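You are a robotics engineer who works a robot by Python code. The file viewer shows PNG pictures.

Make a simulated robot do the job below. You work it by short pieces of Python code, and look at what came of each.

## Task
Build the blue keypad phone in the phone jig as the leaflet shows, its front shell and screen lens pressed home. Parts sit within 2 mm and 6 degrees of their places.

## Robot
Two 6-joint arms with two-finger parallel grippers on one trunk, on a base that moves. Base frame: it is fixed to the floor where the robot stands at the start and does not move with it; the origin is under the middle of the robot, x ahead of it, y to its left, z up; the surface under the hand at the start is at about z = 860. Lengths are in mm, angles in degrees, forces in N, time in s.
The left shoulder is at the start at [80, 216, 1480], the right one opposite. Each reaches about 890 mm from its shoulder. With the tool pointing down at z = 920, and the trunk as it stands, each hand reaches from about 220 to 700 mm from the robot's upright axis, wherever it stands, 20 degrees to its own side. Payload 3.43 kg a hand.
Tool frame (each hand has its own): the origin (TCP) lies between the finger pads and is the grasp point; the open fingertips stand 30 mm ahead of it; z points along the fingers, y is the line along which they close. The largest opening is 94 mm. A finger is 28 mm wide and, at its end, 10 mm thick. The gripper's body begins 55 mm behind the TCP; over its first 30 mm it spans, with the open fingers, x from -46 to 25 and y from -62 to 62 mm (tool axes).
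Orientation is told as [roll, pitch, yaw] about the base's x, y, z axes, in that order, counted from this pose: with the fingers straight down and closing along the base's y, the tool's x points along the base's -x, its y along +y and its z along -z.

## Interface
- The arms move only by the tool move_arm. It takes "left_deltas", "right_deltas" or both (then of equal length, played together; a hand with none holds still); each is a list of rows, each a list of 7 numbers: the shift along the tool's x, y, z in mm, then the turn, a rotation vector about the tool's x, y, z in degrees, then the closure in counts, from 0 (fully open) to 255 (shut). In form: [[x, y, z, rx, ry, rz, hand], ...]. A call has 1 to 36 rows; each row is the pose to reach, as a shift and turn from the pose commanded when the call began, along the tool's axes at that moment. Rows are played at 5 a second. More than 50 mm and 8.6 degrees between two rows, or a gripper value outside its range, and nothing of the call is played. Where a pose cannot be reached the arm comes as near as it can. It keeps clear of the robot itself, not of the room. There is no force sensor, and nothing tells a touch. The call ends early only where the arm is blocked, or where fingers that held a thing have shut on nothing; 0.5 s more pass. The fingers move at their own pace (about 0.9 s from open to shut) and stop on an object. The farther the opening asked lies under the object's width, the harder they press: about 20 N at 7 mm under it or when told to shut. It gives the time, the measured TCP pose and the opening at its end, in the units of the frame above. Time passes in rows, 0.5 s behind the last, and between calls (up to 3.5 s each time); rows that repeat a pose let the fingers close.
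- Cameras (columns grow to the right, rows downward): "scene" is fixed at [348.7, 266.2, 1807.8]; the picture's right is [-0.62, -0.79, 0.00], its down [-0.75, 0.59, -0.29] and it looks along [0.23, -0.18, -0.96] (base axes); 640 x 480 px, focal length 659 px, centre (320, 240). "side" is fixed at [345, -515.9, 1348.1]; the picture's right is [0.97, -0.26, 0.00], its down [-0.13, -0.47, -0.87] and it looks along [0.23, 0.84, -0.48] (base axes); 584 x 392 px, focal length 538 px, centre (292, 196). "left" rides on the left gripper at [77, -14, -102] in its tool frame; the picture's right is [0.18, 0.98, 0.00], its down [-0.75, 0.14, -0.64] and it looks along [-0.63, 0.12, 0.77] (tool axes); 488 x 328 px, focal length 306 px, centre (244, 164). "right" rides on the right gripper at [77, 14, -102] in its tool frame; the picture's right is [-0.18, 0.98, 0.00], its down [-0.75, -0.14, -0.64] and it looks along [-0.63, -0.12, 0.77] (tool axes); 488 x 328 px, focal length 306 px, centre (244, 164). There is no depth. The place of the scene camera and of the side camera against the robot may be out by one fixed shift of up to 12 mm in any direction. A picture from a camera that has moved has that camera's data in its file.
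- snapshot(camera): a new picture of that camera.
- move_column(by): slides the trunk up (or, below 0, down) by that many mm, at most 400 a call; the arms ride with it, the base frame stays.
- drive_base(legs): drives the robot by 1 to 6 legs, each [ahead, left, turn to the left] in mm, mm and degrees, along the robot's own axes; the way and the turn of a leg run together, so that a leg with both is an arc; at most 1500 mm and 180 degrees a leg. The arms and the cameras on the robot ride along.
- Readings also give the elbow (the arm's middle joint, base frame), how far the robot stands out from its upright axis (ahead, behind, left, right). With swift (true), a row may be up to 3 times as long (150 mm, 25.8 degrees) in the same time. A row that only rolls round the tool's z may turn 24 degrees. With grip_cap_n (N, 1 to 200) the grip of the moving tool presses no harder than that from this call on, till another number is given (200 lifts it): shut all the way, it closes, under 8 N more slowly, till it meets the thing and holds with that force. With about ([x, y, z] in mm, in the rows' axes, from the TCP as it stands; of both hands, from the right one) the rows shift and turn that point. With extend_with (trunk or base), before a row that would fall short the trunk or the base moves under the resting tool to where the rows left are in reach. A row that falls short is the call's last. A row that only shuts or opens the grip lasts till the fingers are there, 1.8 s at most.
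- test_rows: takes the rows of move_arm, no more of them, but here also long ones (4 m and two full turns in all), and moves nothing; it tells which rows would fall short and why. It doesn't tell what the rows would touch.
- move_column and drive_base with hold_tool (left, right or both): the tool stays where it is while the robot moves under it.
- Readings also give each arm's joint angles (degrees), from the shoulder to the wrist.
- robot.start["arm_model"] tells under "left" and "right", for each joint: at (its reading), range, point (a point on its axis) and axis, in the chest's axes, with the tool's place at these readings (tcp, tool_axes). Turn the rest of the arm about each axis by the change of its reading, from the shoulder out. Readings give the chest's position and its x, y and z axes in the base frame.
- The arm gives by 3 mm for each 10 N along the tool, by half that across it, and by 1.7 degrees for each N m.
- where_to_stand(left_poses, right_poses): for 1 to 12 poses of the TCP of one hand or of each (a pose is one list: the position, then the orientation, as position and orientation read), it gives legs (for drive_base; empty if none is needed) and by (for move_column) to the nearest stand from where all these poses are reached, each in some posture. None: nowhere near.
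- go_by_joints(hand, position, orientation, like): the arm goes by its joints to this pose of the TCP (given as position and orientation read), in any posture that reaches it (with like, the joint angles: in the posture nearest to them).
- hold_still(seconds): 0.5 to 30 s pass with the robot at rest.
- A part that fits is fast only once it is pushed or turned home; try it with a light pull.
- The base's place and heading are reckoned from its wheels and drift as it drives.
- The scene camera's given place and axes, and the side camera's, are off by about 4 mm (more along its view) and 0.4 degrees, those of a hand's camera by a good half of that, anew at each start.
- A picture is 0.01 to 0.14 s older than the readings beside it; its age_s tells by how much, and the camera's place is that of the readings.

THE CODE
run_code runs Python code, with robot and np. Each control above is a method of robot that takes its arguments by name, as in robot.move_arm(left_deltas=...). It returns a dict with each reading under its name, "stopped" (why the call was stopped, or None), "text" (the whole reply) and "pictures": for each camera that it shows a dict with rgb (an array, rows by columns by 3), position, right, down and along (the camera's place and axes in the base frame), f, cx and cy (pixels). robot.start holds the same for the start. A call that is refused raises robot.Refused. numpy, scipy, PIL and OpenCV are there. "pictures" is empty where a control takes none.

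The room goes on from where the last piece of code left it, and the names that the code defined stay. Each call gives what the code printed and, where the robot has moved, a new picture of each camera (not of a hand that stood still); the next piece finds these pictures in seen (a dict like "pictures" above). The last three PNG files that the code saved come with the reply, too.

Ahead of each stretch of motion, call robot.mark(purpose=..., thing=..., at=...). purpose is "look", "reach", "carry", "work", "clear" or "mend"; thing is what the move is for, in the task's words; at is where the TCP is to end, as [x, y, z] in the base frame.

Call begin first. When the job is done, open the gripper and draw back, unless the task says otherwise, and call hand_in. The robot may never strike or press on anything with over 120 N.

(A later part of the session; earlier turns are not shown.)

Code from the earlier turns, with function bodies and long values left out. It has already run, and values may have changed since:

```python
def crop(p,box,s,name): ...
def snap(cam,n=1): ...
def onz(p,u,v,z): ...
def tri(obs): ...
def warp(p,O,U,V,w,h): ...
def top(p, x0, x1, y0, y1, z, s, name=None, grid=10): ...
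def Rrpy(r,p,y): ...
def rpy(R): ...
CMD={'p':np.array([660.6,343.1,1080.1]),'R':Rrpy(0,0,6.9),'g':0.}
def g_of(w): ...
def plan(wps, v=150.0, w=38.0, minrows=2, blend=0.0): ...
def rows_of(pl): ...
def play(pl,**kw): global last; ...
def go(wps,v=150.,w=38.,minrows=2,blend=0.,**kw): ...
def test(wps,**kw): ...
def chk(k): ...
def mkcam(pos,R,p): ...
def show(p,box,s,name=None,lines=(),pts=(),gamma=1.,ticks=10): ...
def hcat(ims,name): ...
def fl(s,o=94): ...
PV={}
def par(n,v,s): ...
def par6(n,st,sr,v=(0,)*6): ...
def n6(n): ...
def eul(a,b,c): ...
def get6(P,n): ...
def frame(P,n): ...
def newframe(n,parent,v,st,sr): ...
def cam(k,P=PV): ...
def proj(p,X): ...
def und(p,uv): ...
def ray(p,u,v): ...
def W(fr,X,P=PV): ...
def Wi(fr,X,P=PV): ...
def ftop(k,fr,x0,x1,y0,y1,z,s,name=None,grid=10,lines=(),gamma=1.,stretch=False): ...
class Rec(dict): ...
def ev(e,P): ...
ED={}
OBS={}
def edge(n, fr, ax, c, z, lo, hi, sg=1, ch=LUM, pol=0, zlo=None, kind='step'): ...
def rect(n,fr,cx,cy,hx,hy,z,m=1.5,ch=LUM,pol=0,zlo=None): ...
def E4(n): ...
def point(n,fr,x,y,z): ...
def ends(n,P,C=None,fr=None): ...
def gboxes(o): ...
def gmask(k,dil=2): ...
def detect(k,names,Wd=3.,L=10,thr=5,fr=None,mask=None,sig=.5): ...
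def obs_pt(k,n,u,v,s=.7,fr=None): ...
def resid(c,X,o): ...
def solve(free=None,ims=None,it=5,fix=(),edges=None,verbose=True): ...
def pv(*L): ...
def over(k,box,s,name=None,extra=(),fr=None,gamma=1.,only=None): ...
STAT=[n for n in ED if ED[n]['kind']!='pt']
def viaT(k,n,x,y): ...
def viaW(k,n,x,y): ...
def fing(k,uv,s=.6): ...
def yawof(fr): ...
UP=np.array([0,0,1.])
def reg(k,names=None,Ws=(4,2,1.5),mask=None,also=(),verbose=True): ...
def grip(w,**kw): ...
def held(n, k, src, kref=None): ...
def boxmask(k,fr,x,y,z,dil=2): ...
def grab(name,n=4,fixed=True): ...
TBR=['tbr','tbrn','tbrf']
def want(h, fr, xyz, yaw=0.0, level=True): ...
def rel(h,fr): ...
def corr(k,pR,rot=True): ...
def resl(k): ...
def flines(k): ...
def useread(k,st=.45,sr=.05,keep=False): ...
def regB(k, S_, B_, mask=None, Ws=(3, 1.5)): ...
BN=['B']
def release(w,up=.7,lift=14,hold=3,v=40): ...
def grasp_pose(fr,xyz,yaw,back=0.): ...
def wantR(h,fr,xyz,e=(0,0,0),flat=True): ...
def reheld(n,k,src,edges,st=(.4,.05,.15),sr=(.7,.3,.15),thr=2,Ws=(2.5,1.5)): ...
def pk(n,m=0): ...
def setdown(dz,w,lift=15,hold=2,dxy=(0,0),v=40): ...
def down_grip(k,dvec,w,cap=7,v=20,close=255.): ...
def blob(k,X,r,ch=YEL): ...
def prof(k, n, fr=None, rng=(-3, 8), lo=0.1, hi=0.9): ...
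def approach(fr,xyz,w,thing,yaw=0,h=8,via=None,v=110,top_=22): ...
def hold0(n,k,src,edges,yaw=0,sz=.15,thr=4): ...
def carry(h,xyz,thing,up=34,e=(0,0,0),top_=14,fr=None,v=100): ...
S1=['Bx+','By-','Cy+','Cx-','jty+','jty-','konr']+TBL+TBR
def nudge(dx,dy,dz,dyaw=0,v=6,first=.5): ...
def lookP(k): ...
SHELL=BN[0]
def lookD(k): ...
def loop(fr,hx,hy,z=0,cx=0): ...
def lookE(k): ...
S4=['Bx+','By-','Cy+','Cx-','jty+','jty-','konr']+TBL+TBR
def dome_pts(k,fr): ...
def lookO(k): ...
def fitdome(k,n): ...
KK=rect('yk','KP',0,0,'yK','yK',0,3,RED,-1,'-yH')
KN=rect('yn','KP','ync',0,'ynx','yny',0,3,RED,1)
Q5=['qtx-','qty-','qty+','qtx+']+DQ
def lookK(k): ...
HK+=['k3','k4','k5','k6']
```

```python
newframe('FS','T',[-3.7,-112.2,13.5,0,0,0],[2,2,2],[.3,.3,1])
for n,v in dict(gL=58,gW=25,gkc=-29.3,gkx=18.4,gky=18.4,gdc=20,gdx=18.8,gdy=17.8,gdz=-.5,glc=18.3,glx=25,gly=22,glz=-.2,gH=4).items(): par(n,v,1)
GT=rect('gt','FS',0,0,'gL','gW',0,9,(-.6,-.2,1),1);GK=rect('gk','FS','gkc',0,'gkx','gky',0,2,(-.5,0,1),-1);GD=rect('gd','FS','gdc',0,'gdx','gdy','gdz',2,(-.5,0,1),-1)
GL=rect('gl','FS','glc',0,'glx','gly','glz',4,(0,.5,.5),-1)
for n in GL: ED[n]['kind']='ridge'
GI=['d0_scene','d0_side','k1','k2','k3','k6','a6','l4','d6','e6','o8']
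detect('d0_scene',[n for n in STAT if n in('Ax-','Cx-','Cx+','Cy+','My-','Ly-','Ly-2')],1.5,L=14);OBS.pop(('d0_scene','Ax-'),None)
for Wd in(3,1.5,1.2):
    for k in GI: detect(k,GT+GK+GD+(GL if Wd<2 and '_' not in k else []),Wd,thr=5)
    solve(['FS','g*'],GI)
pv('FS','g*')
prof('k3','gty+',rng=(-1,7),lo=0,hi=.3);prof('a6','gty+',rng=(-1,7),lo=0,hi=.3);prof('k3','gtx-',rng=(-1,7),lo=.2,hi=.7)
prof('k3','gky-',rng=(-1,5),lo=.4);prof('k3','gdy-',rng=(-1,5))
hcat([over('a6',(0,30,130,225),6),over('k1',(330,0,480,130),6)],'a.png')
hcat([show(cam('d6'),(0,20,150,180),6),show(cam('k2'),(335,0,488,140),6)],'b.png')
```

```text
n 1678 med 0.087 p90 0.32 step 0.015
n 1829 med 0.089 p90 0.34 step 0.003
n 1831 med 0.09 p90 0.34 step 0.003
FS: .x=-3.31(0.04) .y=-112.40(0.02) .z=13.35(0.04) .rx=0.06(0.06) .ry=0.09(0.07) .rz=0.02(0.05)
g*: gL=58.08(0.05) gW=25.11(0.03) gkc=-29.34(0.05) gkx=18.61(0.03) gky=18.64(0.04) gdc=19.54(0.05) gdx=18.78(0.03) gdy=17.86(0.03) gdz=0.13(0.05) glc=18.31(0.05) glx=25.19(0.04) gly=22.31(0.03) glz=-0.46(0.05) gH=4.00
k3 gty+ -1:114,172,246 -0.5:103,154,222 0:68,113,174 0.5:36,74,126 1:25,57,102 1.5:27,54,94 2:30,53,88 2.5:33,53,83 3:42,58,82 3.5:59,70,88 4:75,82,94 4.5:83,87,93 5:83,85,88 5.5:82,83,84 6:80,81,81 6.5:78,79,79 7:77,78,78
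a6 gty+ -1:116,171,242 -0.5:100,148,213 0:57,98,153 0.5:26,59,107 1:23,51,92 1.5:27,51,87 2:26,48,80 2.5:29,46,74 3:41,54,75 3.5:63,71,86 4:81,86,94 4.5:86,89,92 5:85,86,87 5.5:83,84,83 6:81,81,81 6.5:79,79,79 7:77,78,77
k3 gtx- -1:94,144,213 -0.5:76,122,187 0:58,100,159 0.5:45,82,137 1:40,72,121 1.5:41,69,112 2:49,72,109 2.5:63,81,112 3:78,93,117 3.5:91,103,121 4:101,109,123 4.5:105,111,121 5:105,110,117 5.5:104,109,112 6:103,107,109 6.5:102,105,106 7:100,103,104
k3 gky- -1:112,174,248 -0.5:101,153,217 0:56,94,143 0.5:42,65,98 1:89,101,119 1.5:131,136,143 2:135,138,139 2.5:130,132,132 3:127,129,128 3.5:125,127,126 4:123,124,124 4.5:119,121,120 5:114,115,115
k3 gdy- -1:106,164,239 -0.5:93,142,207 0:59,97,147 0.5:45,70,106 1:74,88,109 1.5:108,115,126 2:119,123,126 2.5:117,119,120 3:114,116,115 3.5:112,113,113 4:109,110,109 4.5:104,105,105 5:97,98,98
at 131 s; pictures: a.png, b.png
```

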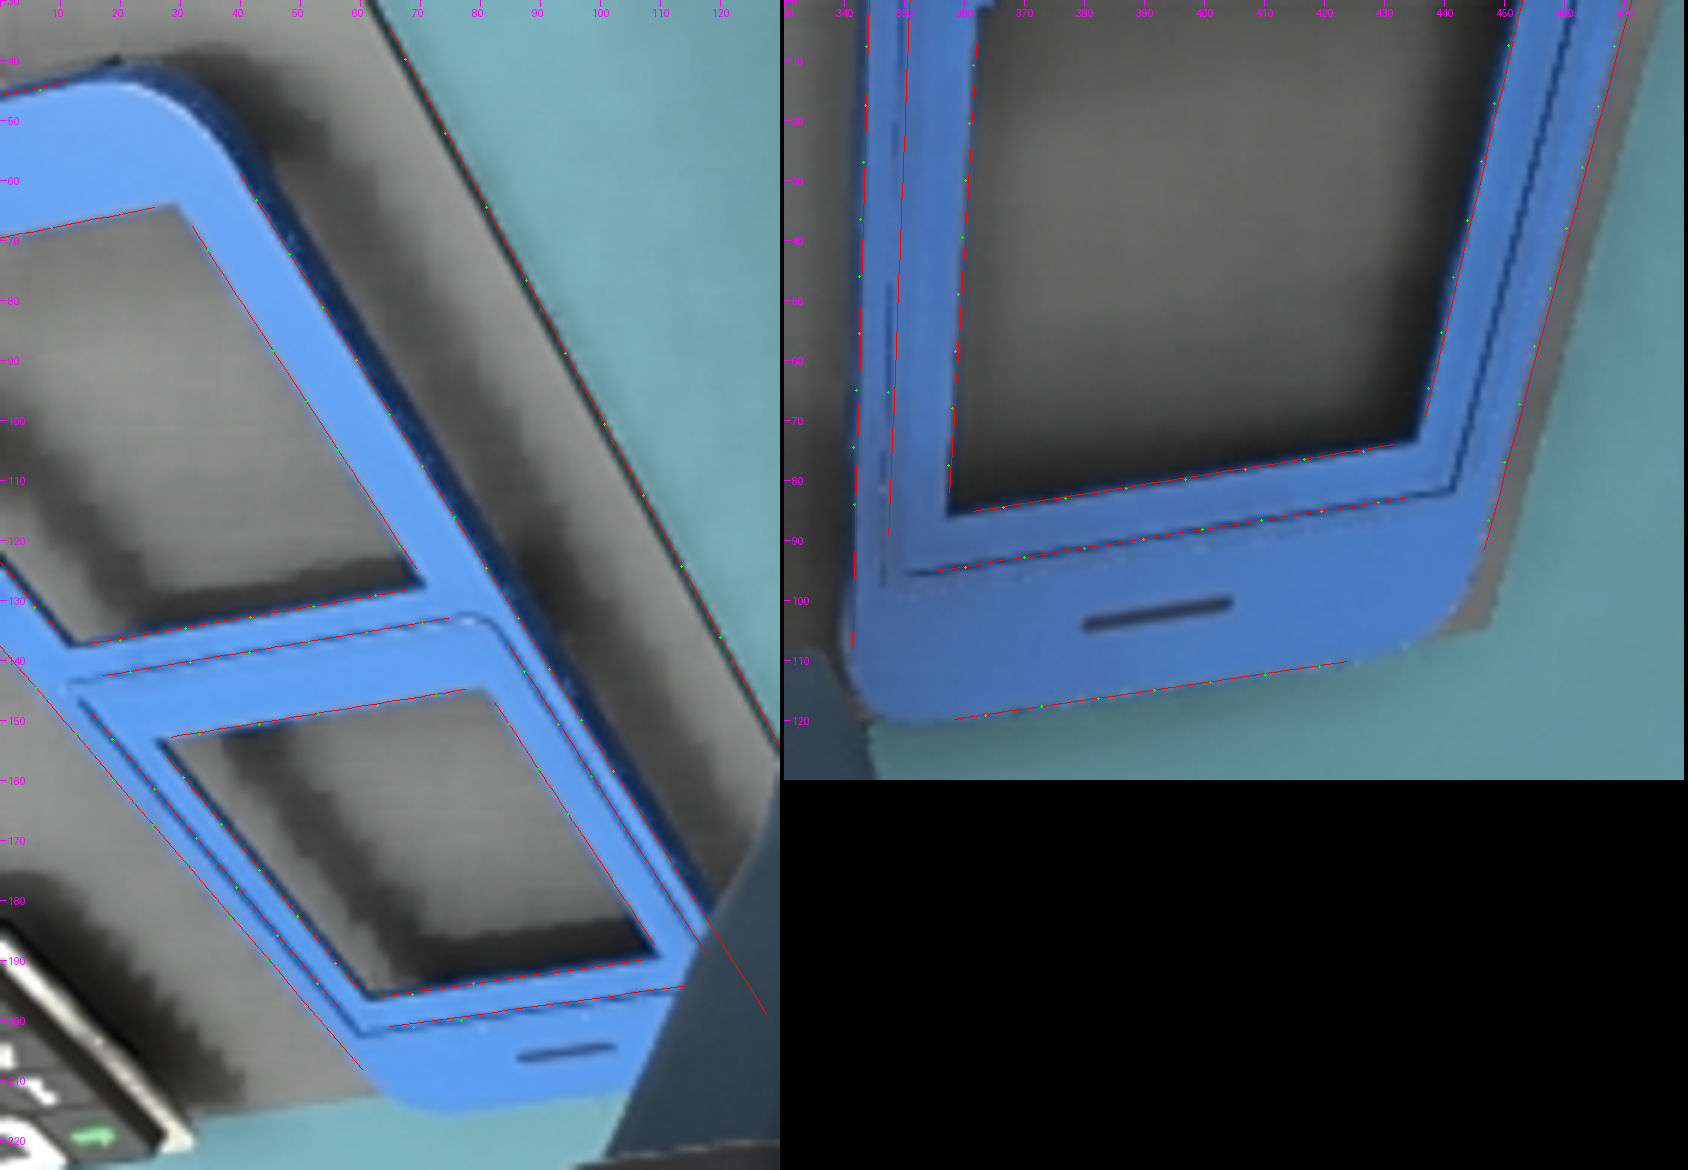

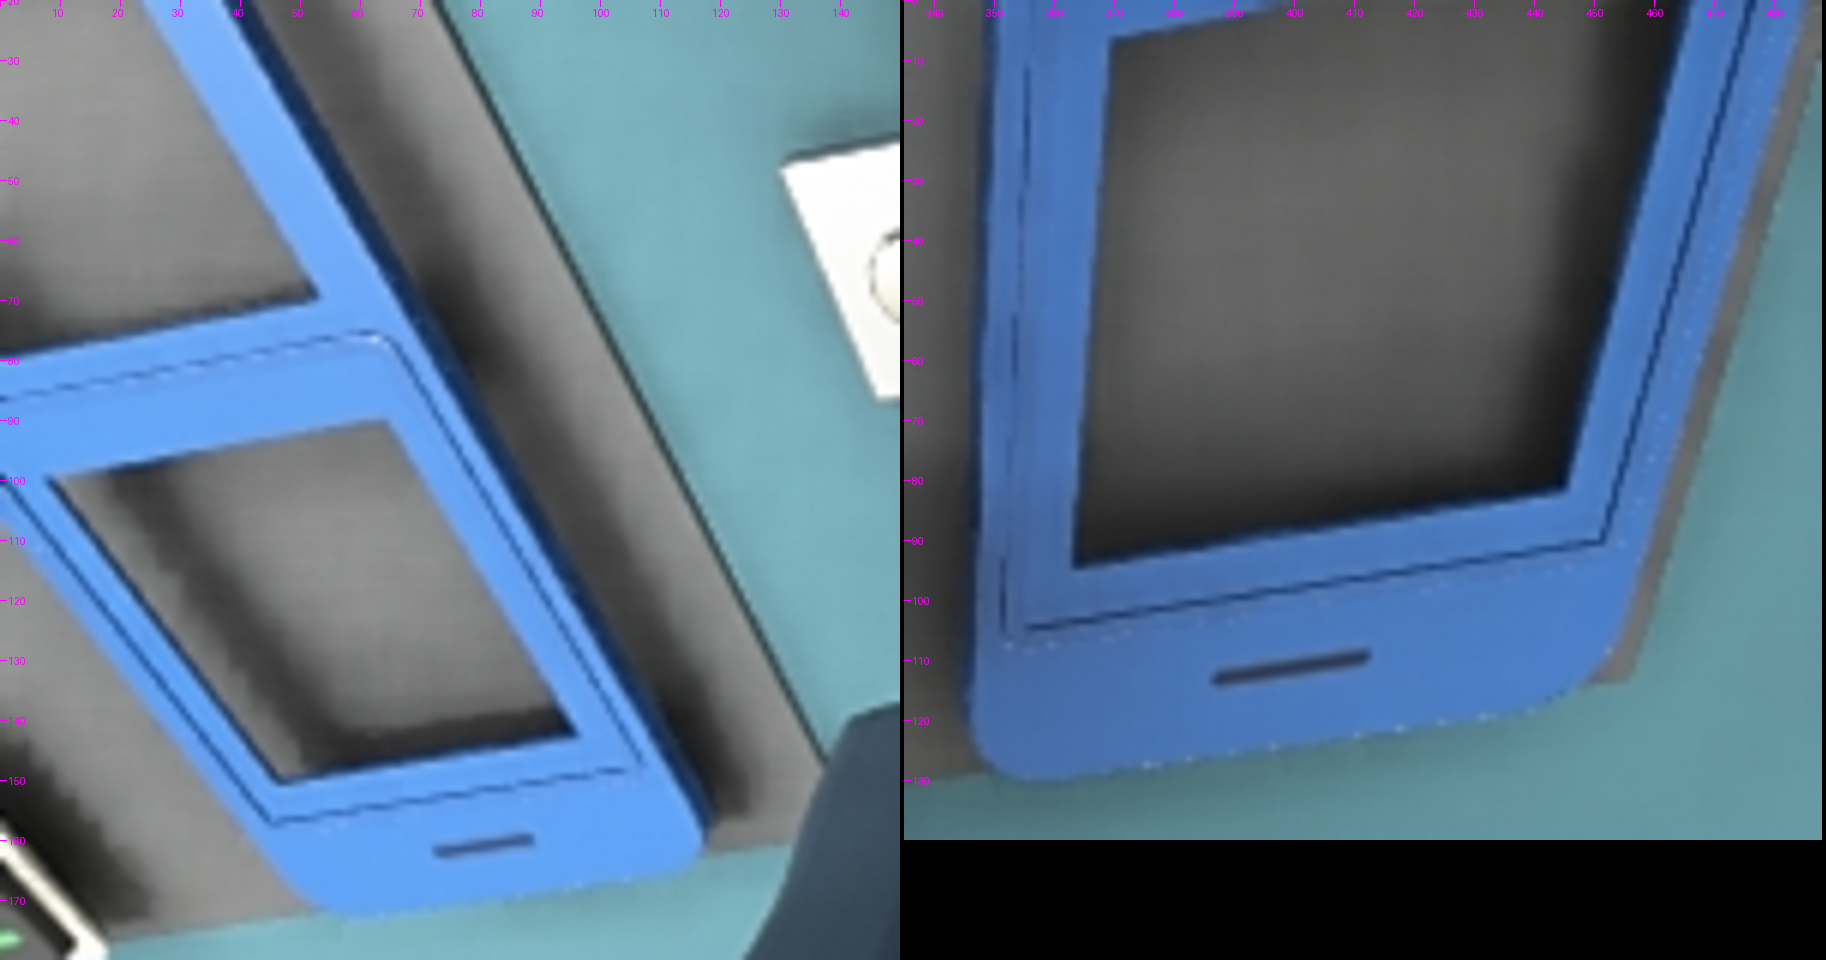

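```python
approach('FS',[-2,0,-2.7],62,'front shell',h=8,top_=18,via=[(CMD['p']+[2,-8,4],None,None)]);grab('f1')
SF=['Ly-','My-','Cy+','jty-']+TBR
reg('f1',SF+GT+GK+GD,Ws=(3,1.5,1.2));HK.append('f1');resl('f1');print(rel('FS','@f1'))
# check the keypad's and the others' seating from this side view
n0=BN[0]
for Wd in(2,1.3):
    detect('f1',['yky-','ykx+','yky+']+KN,Wd,fr='Kp');detect('f1_side',KN,Wd,fr='Kp');detect('f1_scene',KN+KK,Wd,fr='Kp');solve(['Kp'],['k6','f1','f1_side','f1_scene'])
pv('Kp')
over('f1',(0,0,488,250),3,'a.png');show(cam('f1'),(380,0,488,185),7,'b.png');
```

```text
t 133.4 cmd [536.37  46.33 908.52] [0.   0.   7.32] read [535.6, 43.7, 909.2] [0.0, -0.1, 7.0] open 62.4 j [14.4, -4.0, 0.0, 100.2, 0.0, -96.0, -14.7] trunk 29.0  
n 94 med 0.125 p90 0.37 step 0.0
i_f1: .x=-0.32(0.06) .y=-1.93(0.04) .z=-0.49(0.07) .rx=0.02(0.04) .ry=-0.07(0.04) .rz=-0.25(0.04)
f1 {'My-': 0.04, 'Cy+': -0.28, 'jty-': 0.1, 'tbr': 0.58, 'tbrn': 0.24, 'tbrf': 0.62, 'gtx+': 0.16, 'gty-': 0.0, 'gty+': 0.11, 'gkx-': -0.35, 'gkx+': -0.05, 'gky-': 0.07, 'gky+': -0.18, 'gdx-': 0.18, 'gdx+': 0.06, 'gdy-': -0.11, 'gdy+': 0.1}
[ 1.98  0.42 -4.67  0.1   0.16  0.25]
n 290 med 0.095 p90 0.27 step 0.024
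n 290 med 0.095 p90 0.27 step 0.026
Kp: .x=-29.65(0.10) .y=-0.12(0.04) .z=3.79(0.20) .rx=-0.93(0.74) .ry=-0.24(0.43) .rz=-0.09(0.24)
at 133 s; pictures: scene, right, side, a.png, b.png
```

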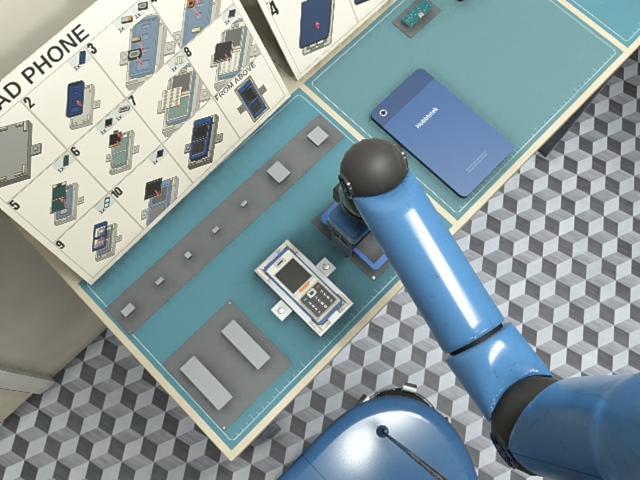

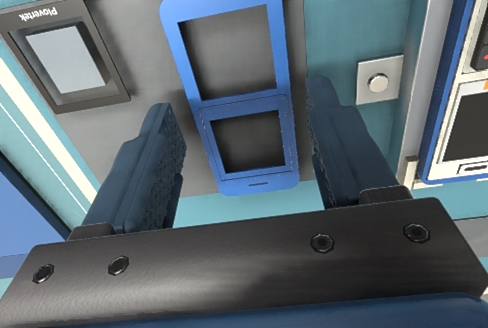

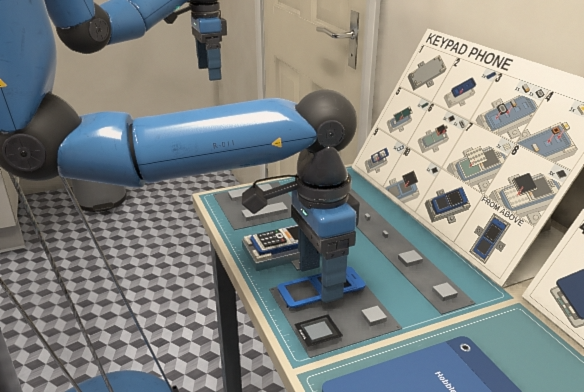

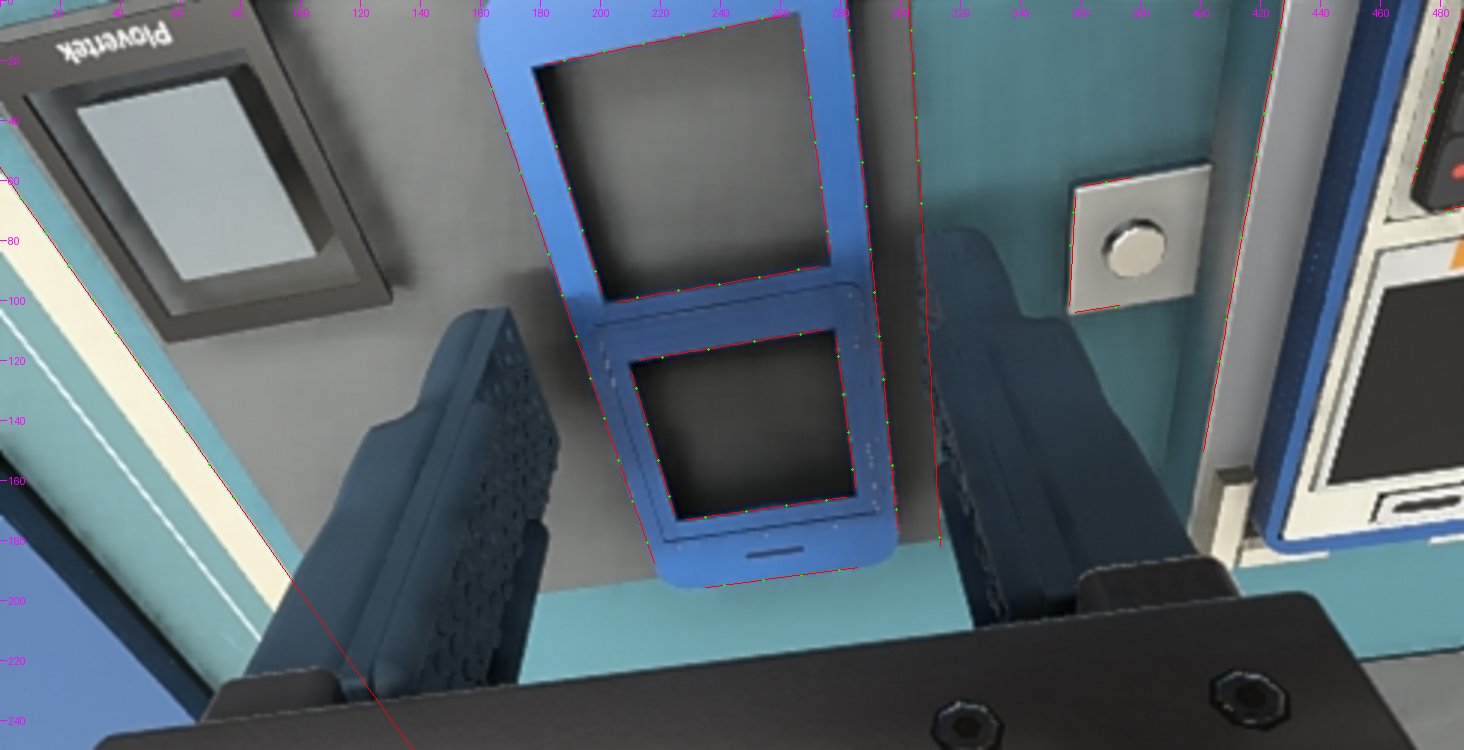

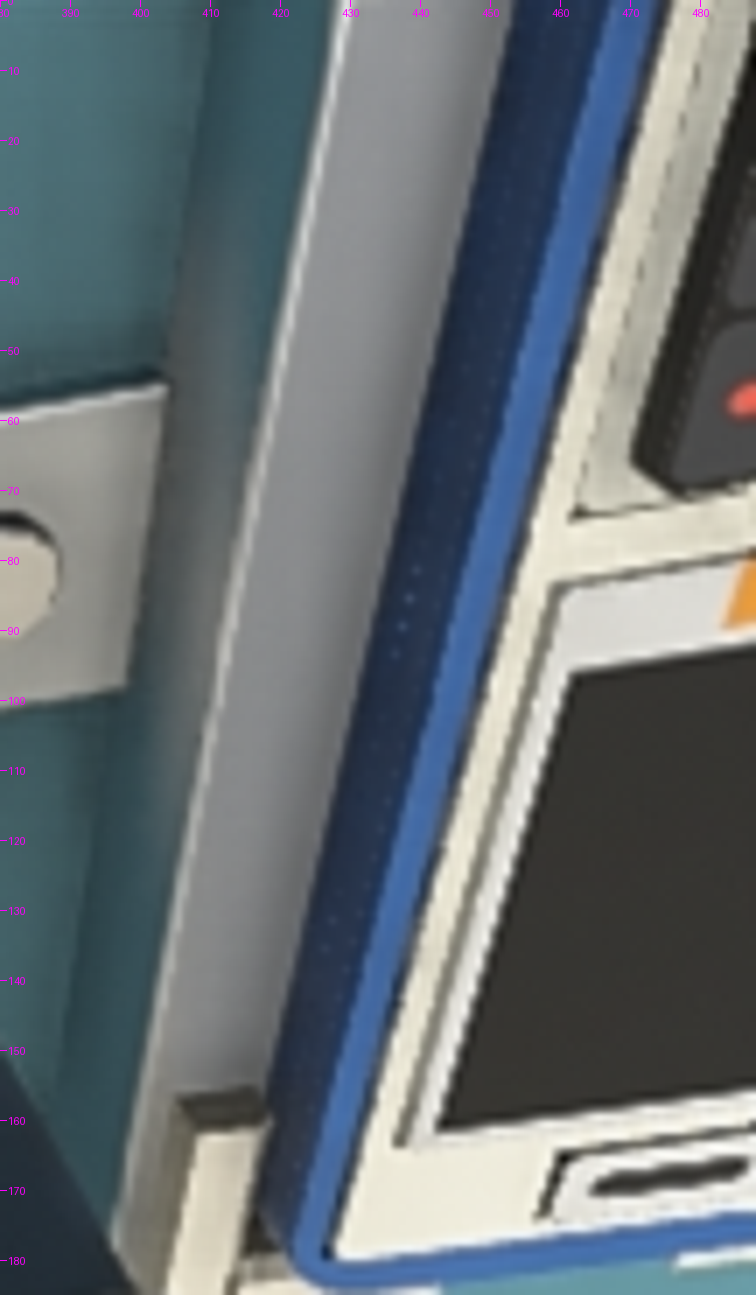

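```python
down_grip('f1',[0,.2,-7.5],57,cap=20,close=255.);grab('f2');HK.append('f2')
reg('f2',SF);print(rel('FS','@f2'))
GE=GT+GK+GD
hold0('hf2','f2','FS',GE,sz=.3)
```

```text
t 135.5 cmd [536.36  46.53 901.02] [0.   0.   7.32] read [536.4, 44.2, 901.3] [-0.1, -0.1, 7.0] open 49.5 j [14.3, -3.9, 0.0, 98.9, 0.0, -94.8, -14.5] trunk 29.0  
n 31 med 0.21 p90 0.5 step 0.001
i_f2: .x=-0.28(0.14) .y=-1.47(0.08) .z=0.23(0.09) .rx=-0.05(0.05) .ry=-0.12(0.05) .rz=-0.28(0.05)
[ 1.86 -0.18  2.12  0.18  0.2   0.28]
hf2: .x=1.72(0.07) .y=-0.00(0.04) .z=2.32(0.13) .rx=0.33(0.37) .ry=0.01(0.12) .rz=0.26(0.06)
f2 {'My-': 0.05, 'Cy+': -0.36, 'jty-': 0.1, 'tbr': 0.52, 'tbrn': -0.22, 'tbrf': 0.31, 'gtx+': -0.03, 'gty-': -0.02, 'gty+': 0.1, 'gkx-': -0.05, 'gkx+': -0.33, 'gky-': 0.11, 'gky+': -0.16, 'gdx-': 0.24, 'gdx+': 0.03, 'gdy-': -0.12, 'gdy+': 0.08}
at 136 s; pictures: scene, right, side
```

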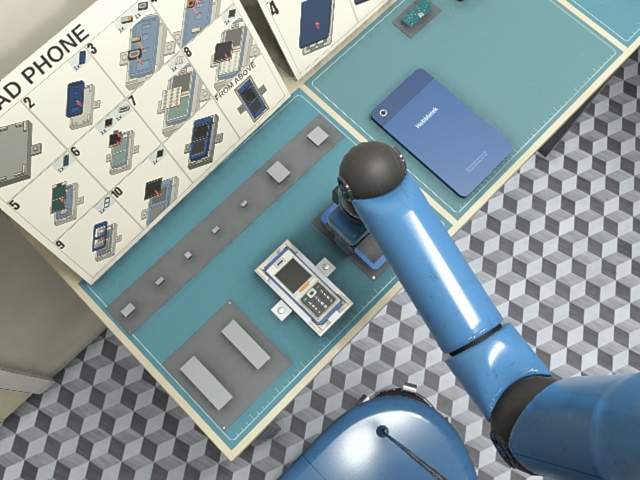

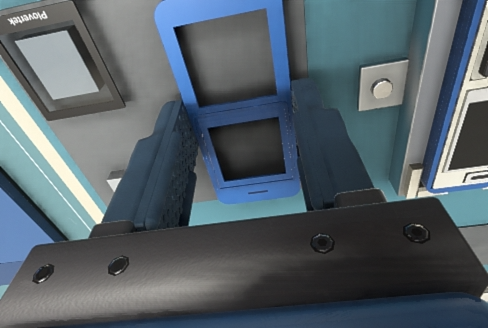

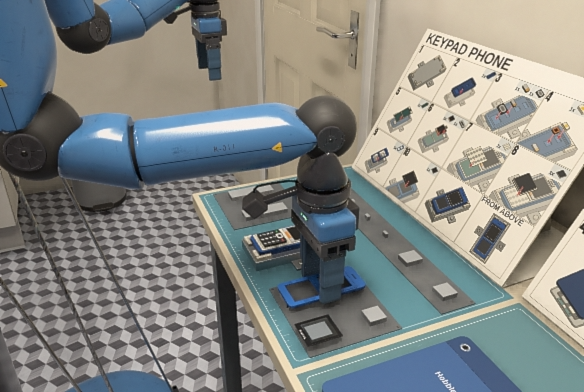

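```python
QN=BN[0]
newframe('B2','J',[PV[a] for a in n6(SHELL)],[.5,.5,1e-3],[1e-3,1e-3,.3])
for Wd in(2,1.3):
    for k in['k5','k6']: detect(k,['box+','boy-','boy+','btx-'],Wd,fr='B2')
    solve(['B2'],['k5','k6'])
pv('B2',QN)
PV['hf2.rz']=.15
carry('hf2',[0,0,7.6],'front shell',up=40,fr='B2',v=80)
def lookF(k,src='hf2',sz=.15):
    grab(k);newframe('h'+k,'@'+k,[PV[a] for a in n6(src)],(.3,.1,sz),(.5,.7,.3))
    for Wd in(2,1.3): detect(k,GK+GD,Wd,fr='h'+k);solve(['h'+k],[k],verbose=False)
    pv('h'+k);reg(k,S1,Ws=(3,1.5),mask=boxmask(k,'h'+k,(-58,58),(-25,25),(-4,0),0));print('=>',rel('h'+k,'B2'),'tip',rel('@'+k,'B2'))
lookF('f3');resl('f3')
over('f3',(130,0,350,220),5,'a.png',extra=GT,fr='hf3');
```

```text
n 280 med 0.081 p90 0.22 step 0.0
n 281 med 0.083 p90 0.22 step 0.0
B2: .x=0.01(0.05) .y=0.22(0.06) .z=9.61 .rx=0.01 .ry=0.04 .rz=-0.09(0.08)
Bk6: .x=-0.23(0.09) .y=0.31(0.07) .z=10.84 .rx=0.00 .ry=0.00 .rz=0.15(0.08)
t 138.6 cmd [522.05 160.74 920.21] [0.06 0.04 7.06] read [521.2, 159.7, 920.1] [0.1, 0.3, 7.0] open 49.5 j [-5.8, -5.2, 0.0, 103.7, 0.1, -98.7, 5.6] trunk 29.0  
hf3: .x=1.76(0.07) .y=-0.02(0.04) .z=2.46(0.11) .rx=0.40(0.33) .ry=-0.05(0.16) .rz=0.24(0.08)
n 96 med 0.087 p90 0.34 step 0.001
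i_f3: .x=-0.07(0.10) .y=-1.44(0.06) .z=-0.10(0.09) .rx=0.03(0.04) .ry=0.26(0.05) .rz=-0.01(0.03)
=> [0.26 0.08 7.59 0.46 0.21 0.08] tip [-1.51  0.11  5.13  0.06  0.25 -0.16]
f3 {'gkx-': -0.2, 'gkx+': 0.35, 'gky-': 0.08, 'gky+': -0.04, 'gdx-': 0.01, 'gdx+': -0.0, 'gdy-': -0.38, 'gdy+': 0.09, 'Bx+': 0.06, 'By-': 0.13, 'Cy+': 0.02, 'Cx-': -0.24, 'jty+': -0.4, 'jty-': -0.17, 'konr': 0.21, 'tbl': 0.21, 'tbln': 0.05, 'tbr': 0.1, 'tbrn': -0.02}
at 139 s; pictures: scene, right, side, a.png
```

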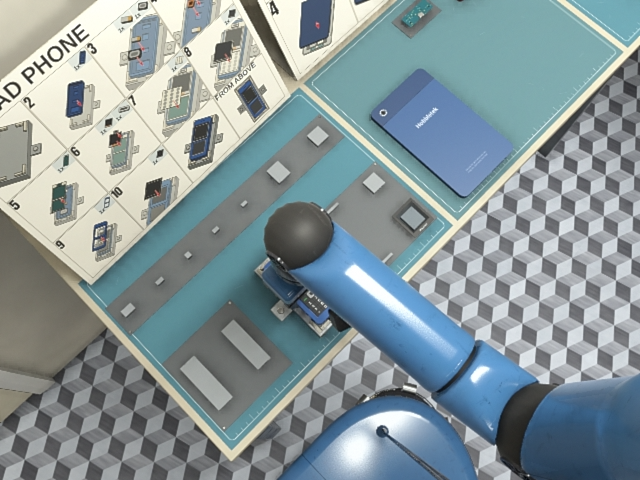

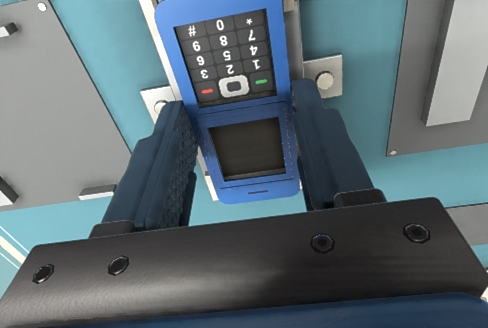

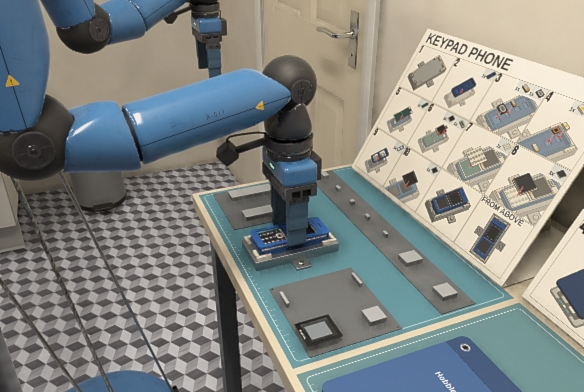

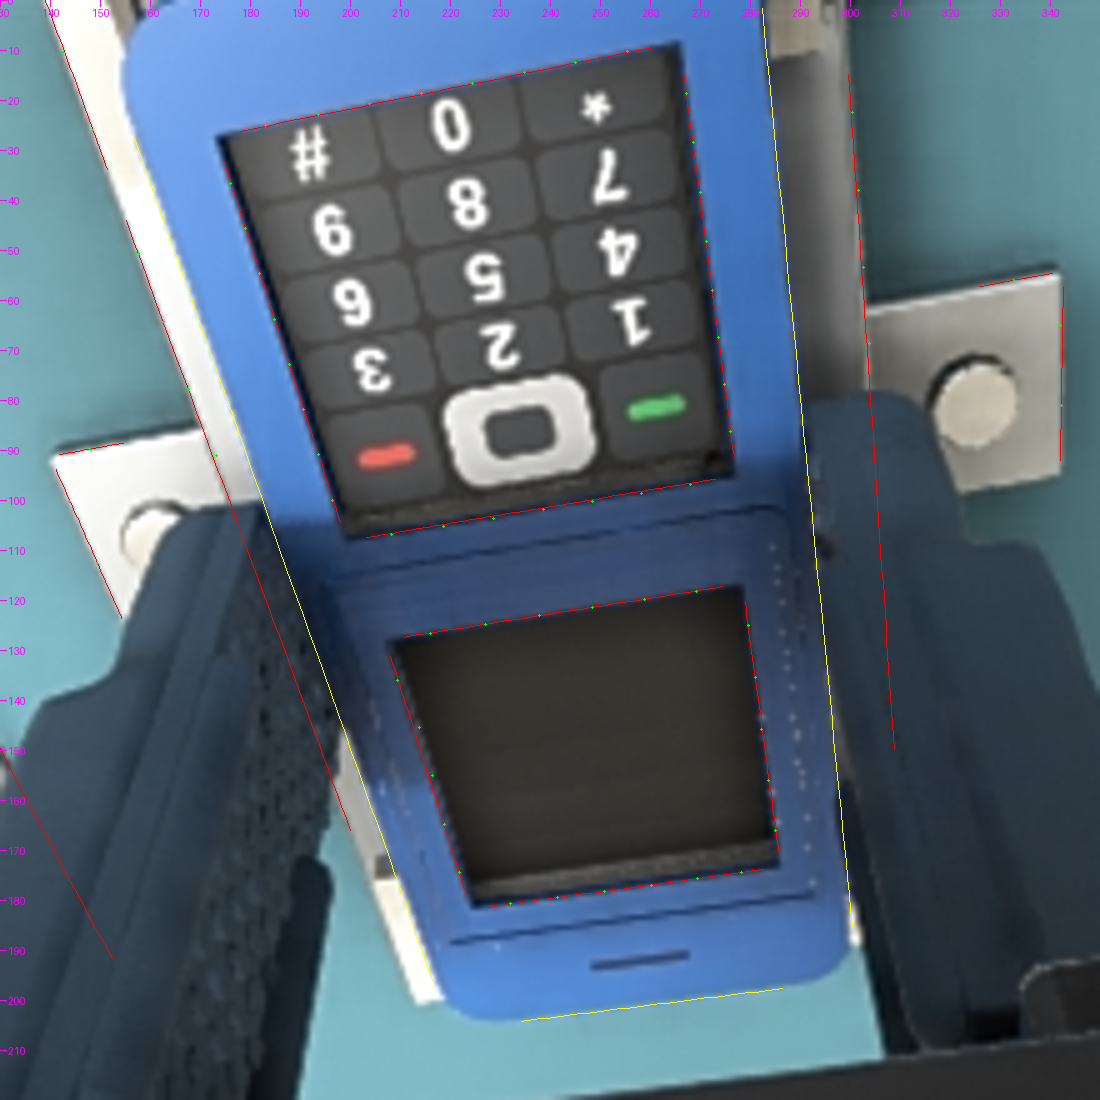

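```python
show(cam('f3'),(0,0,488,328),2.5,'a.png')
```

```text
at 139 s; pictures: a.png
```

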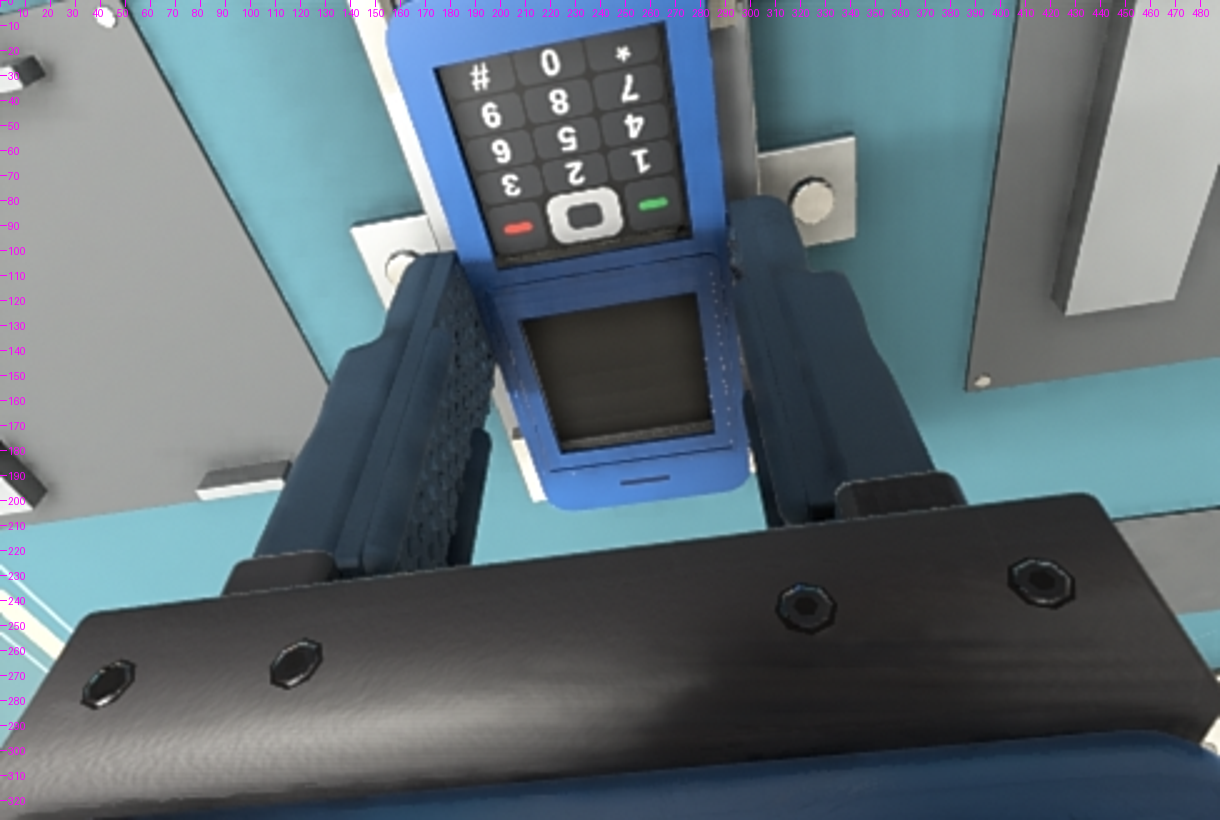

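```python
nudge(-.1,0,-2.6)
lookF('f4')
show(cam('f4'),(130,0,350,220),5,'a.png')
c=cam('f4_side');uv=proj(c,W('B2',[0,0,0]));print(uv)
u,v=int(uv[0]),int(uv[1])
show(c,(u-60,v-40,u+60,v+30),10,'b.png')
```

```text
t 139.8 cmd [521.95 160.73 917.61] [0.06 0.04 7.06] read [520.5, 159.2, 919.1] [0.1, 0.2, 7.0] open 49.5 j [-5.8, -5.2, 0.0, 103.4, 0.1, -98.3, 5.6] trunk 29.0  
hf4: .x=1.71(0.07) .y=-0.03(0.04) .z=2.49(0.12) .rx=0.14(0.33) .ry=-0.11(0.17) .rz=0.27(0.08)
n 97 med 0.114 p90 0.25 step 0.0
i_f4: .x=-0.66(0.10) .y=-1.61(0.06) .z=0.41(0.08) .rx=0.02(0.04) .ry=0.18(0.05) .rz=0.01(0.03)
=> [-0.46 -0.04  5.52  0.18  0.07  0.13] tip [-2.18 -0.    3.04  0.04  0.17 -0.14]
[289.88712146 235.86529983]
at 140 s; pictures: scene, side, a.png, b.png
```

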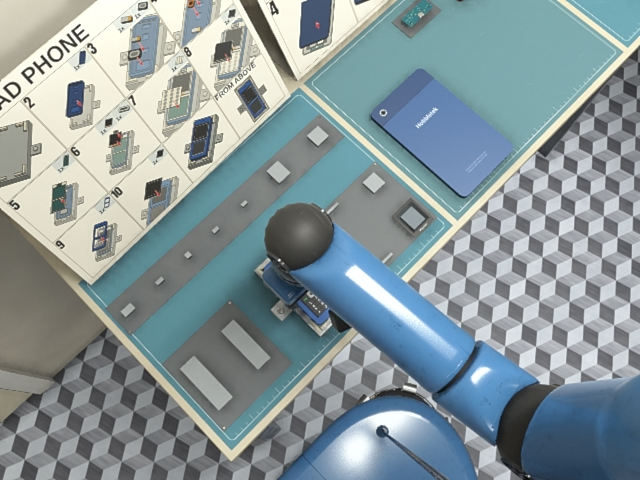

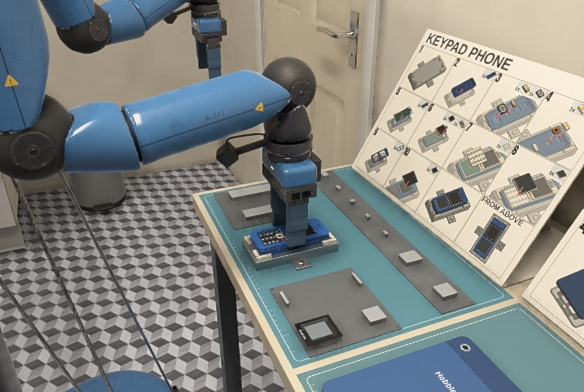

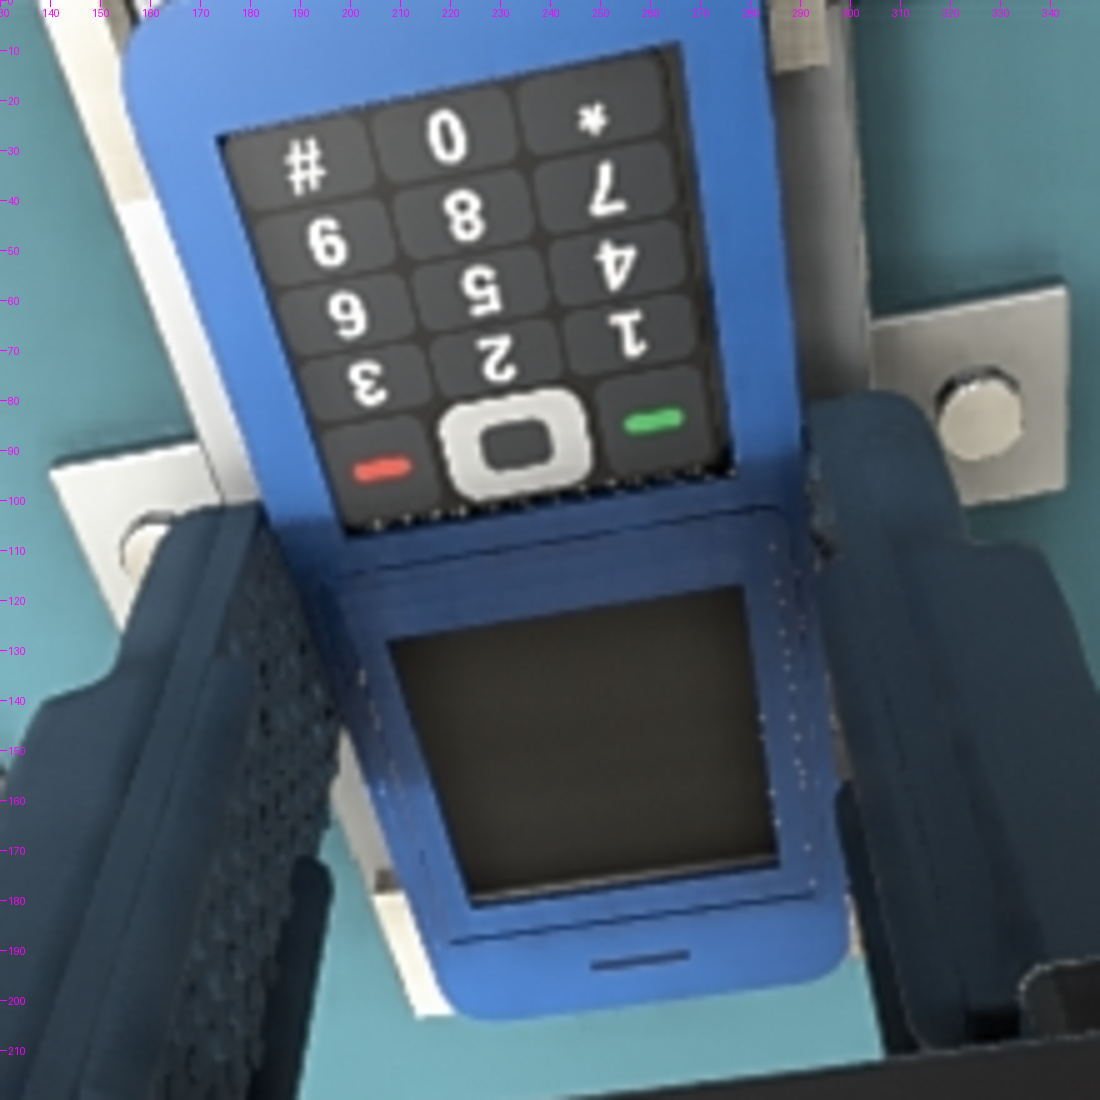

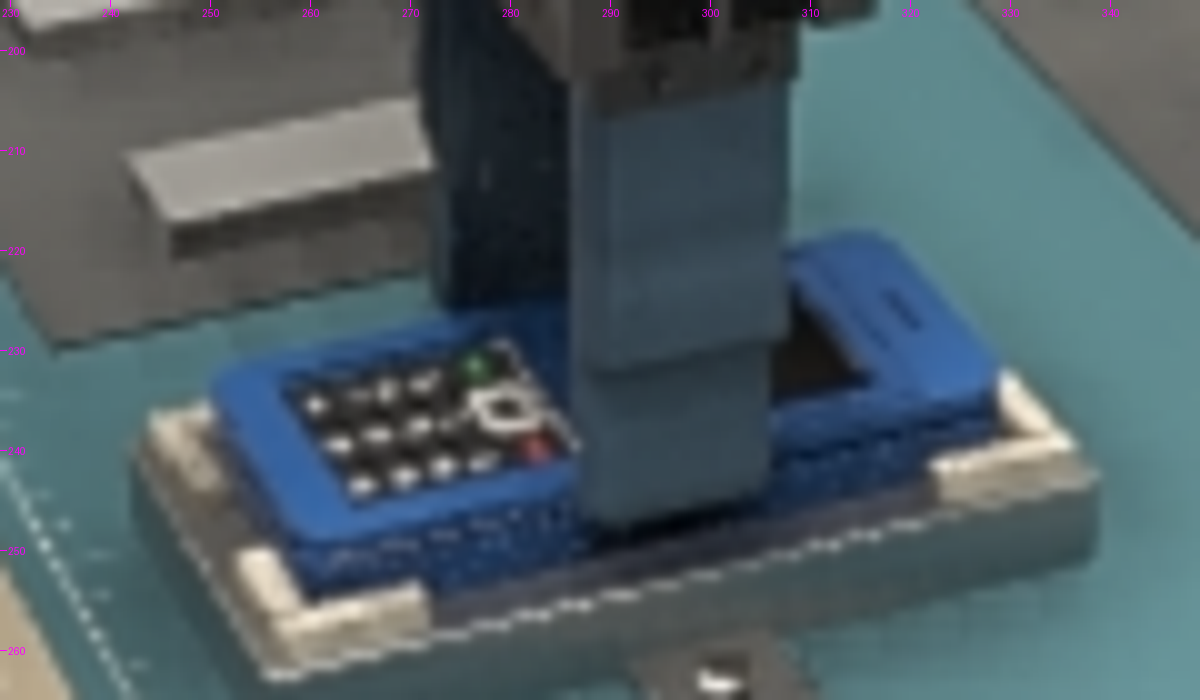

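```python
nudge(.2,0,-1.8)
lookF('f5')
show(cam('f5'),(130,0,350,220),5,'a.png')
c=cam('f5_side')
show(c,(u-60,v-40,u+60,v+30),10,'b.png')
```

```text
t 140.8 cmd [522.15 160.75 915.81] [0.06 0.04 7.06] read [520.2, 159.4, 918.8] [-0.1, 0.3, 7.0] open 49.8 j [-5.9, -5.2, 0.0, 103.2, 0.0, -98.3, 5.7] trunk 29.0  
hf5: .x=1.74(0.07) .y=-0.05(0.04) .z=2.61(0.12) .rx=-0.05(0.33) .ry=-0.03(0.17) .rz=0.16(0.08)
n 97 med 0.122 p90 0.37 step 0.001
i_f5: .x=-0.87(0.10) .y=-1.38(0.06) .z=1.59(0.08) .rx=-0.15(0.04) .ry=0.25(0.05) .rz=-0.02(0.03)
=> [-0.45  0.13  5.03 -0.17  0.24 -0.  ] tip [-2.2   0.18  2.43 -0.12  0.26 -0.17]
at 143 s; pictures: scene, side, a.png, b.png
```

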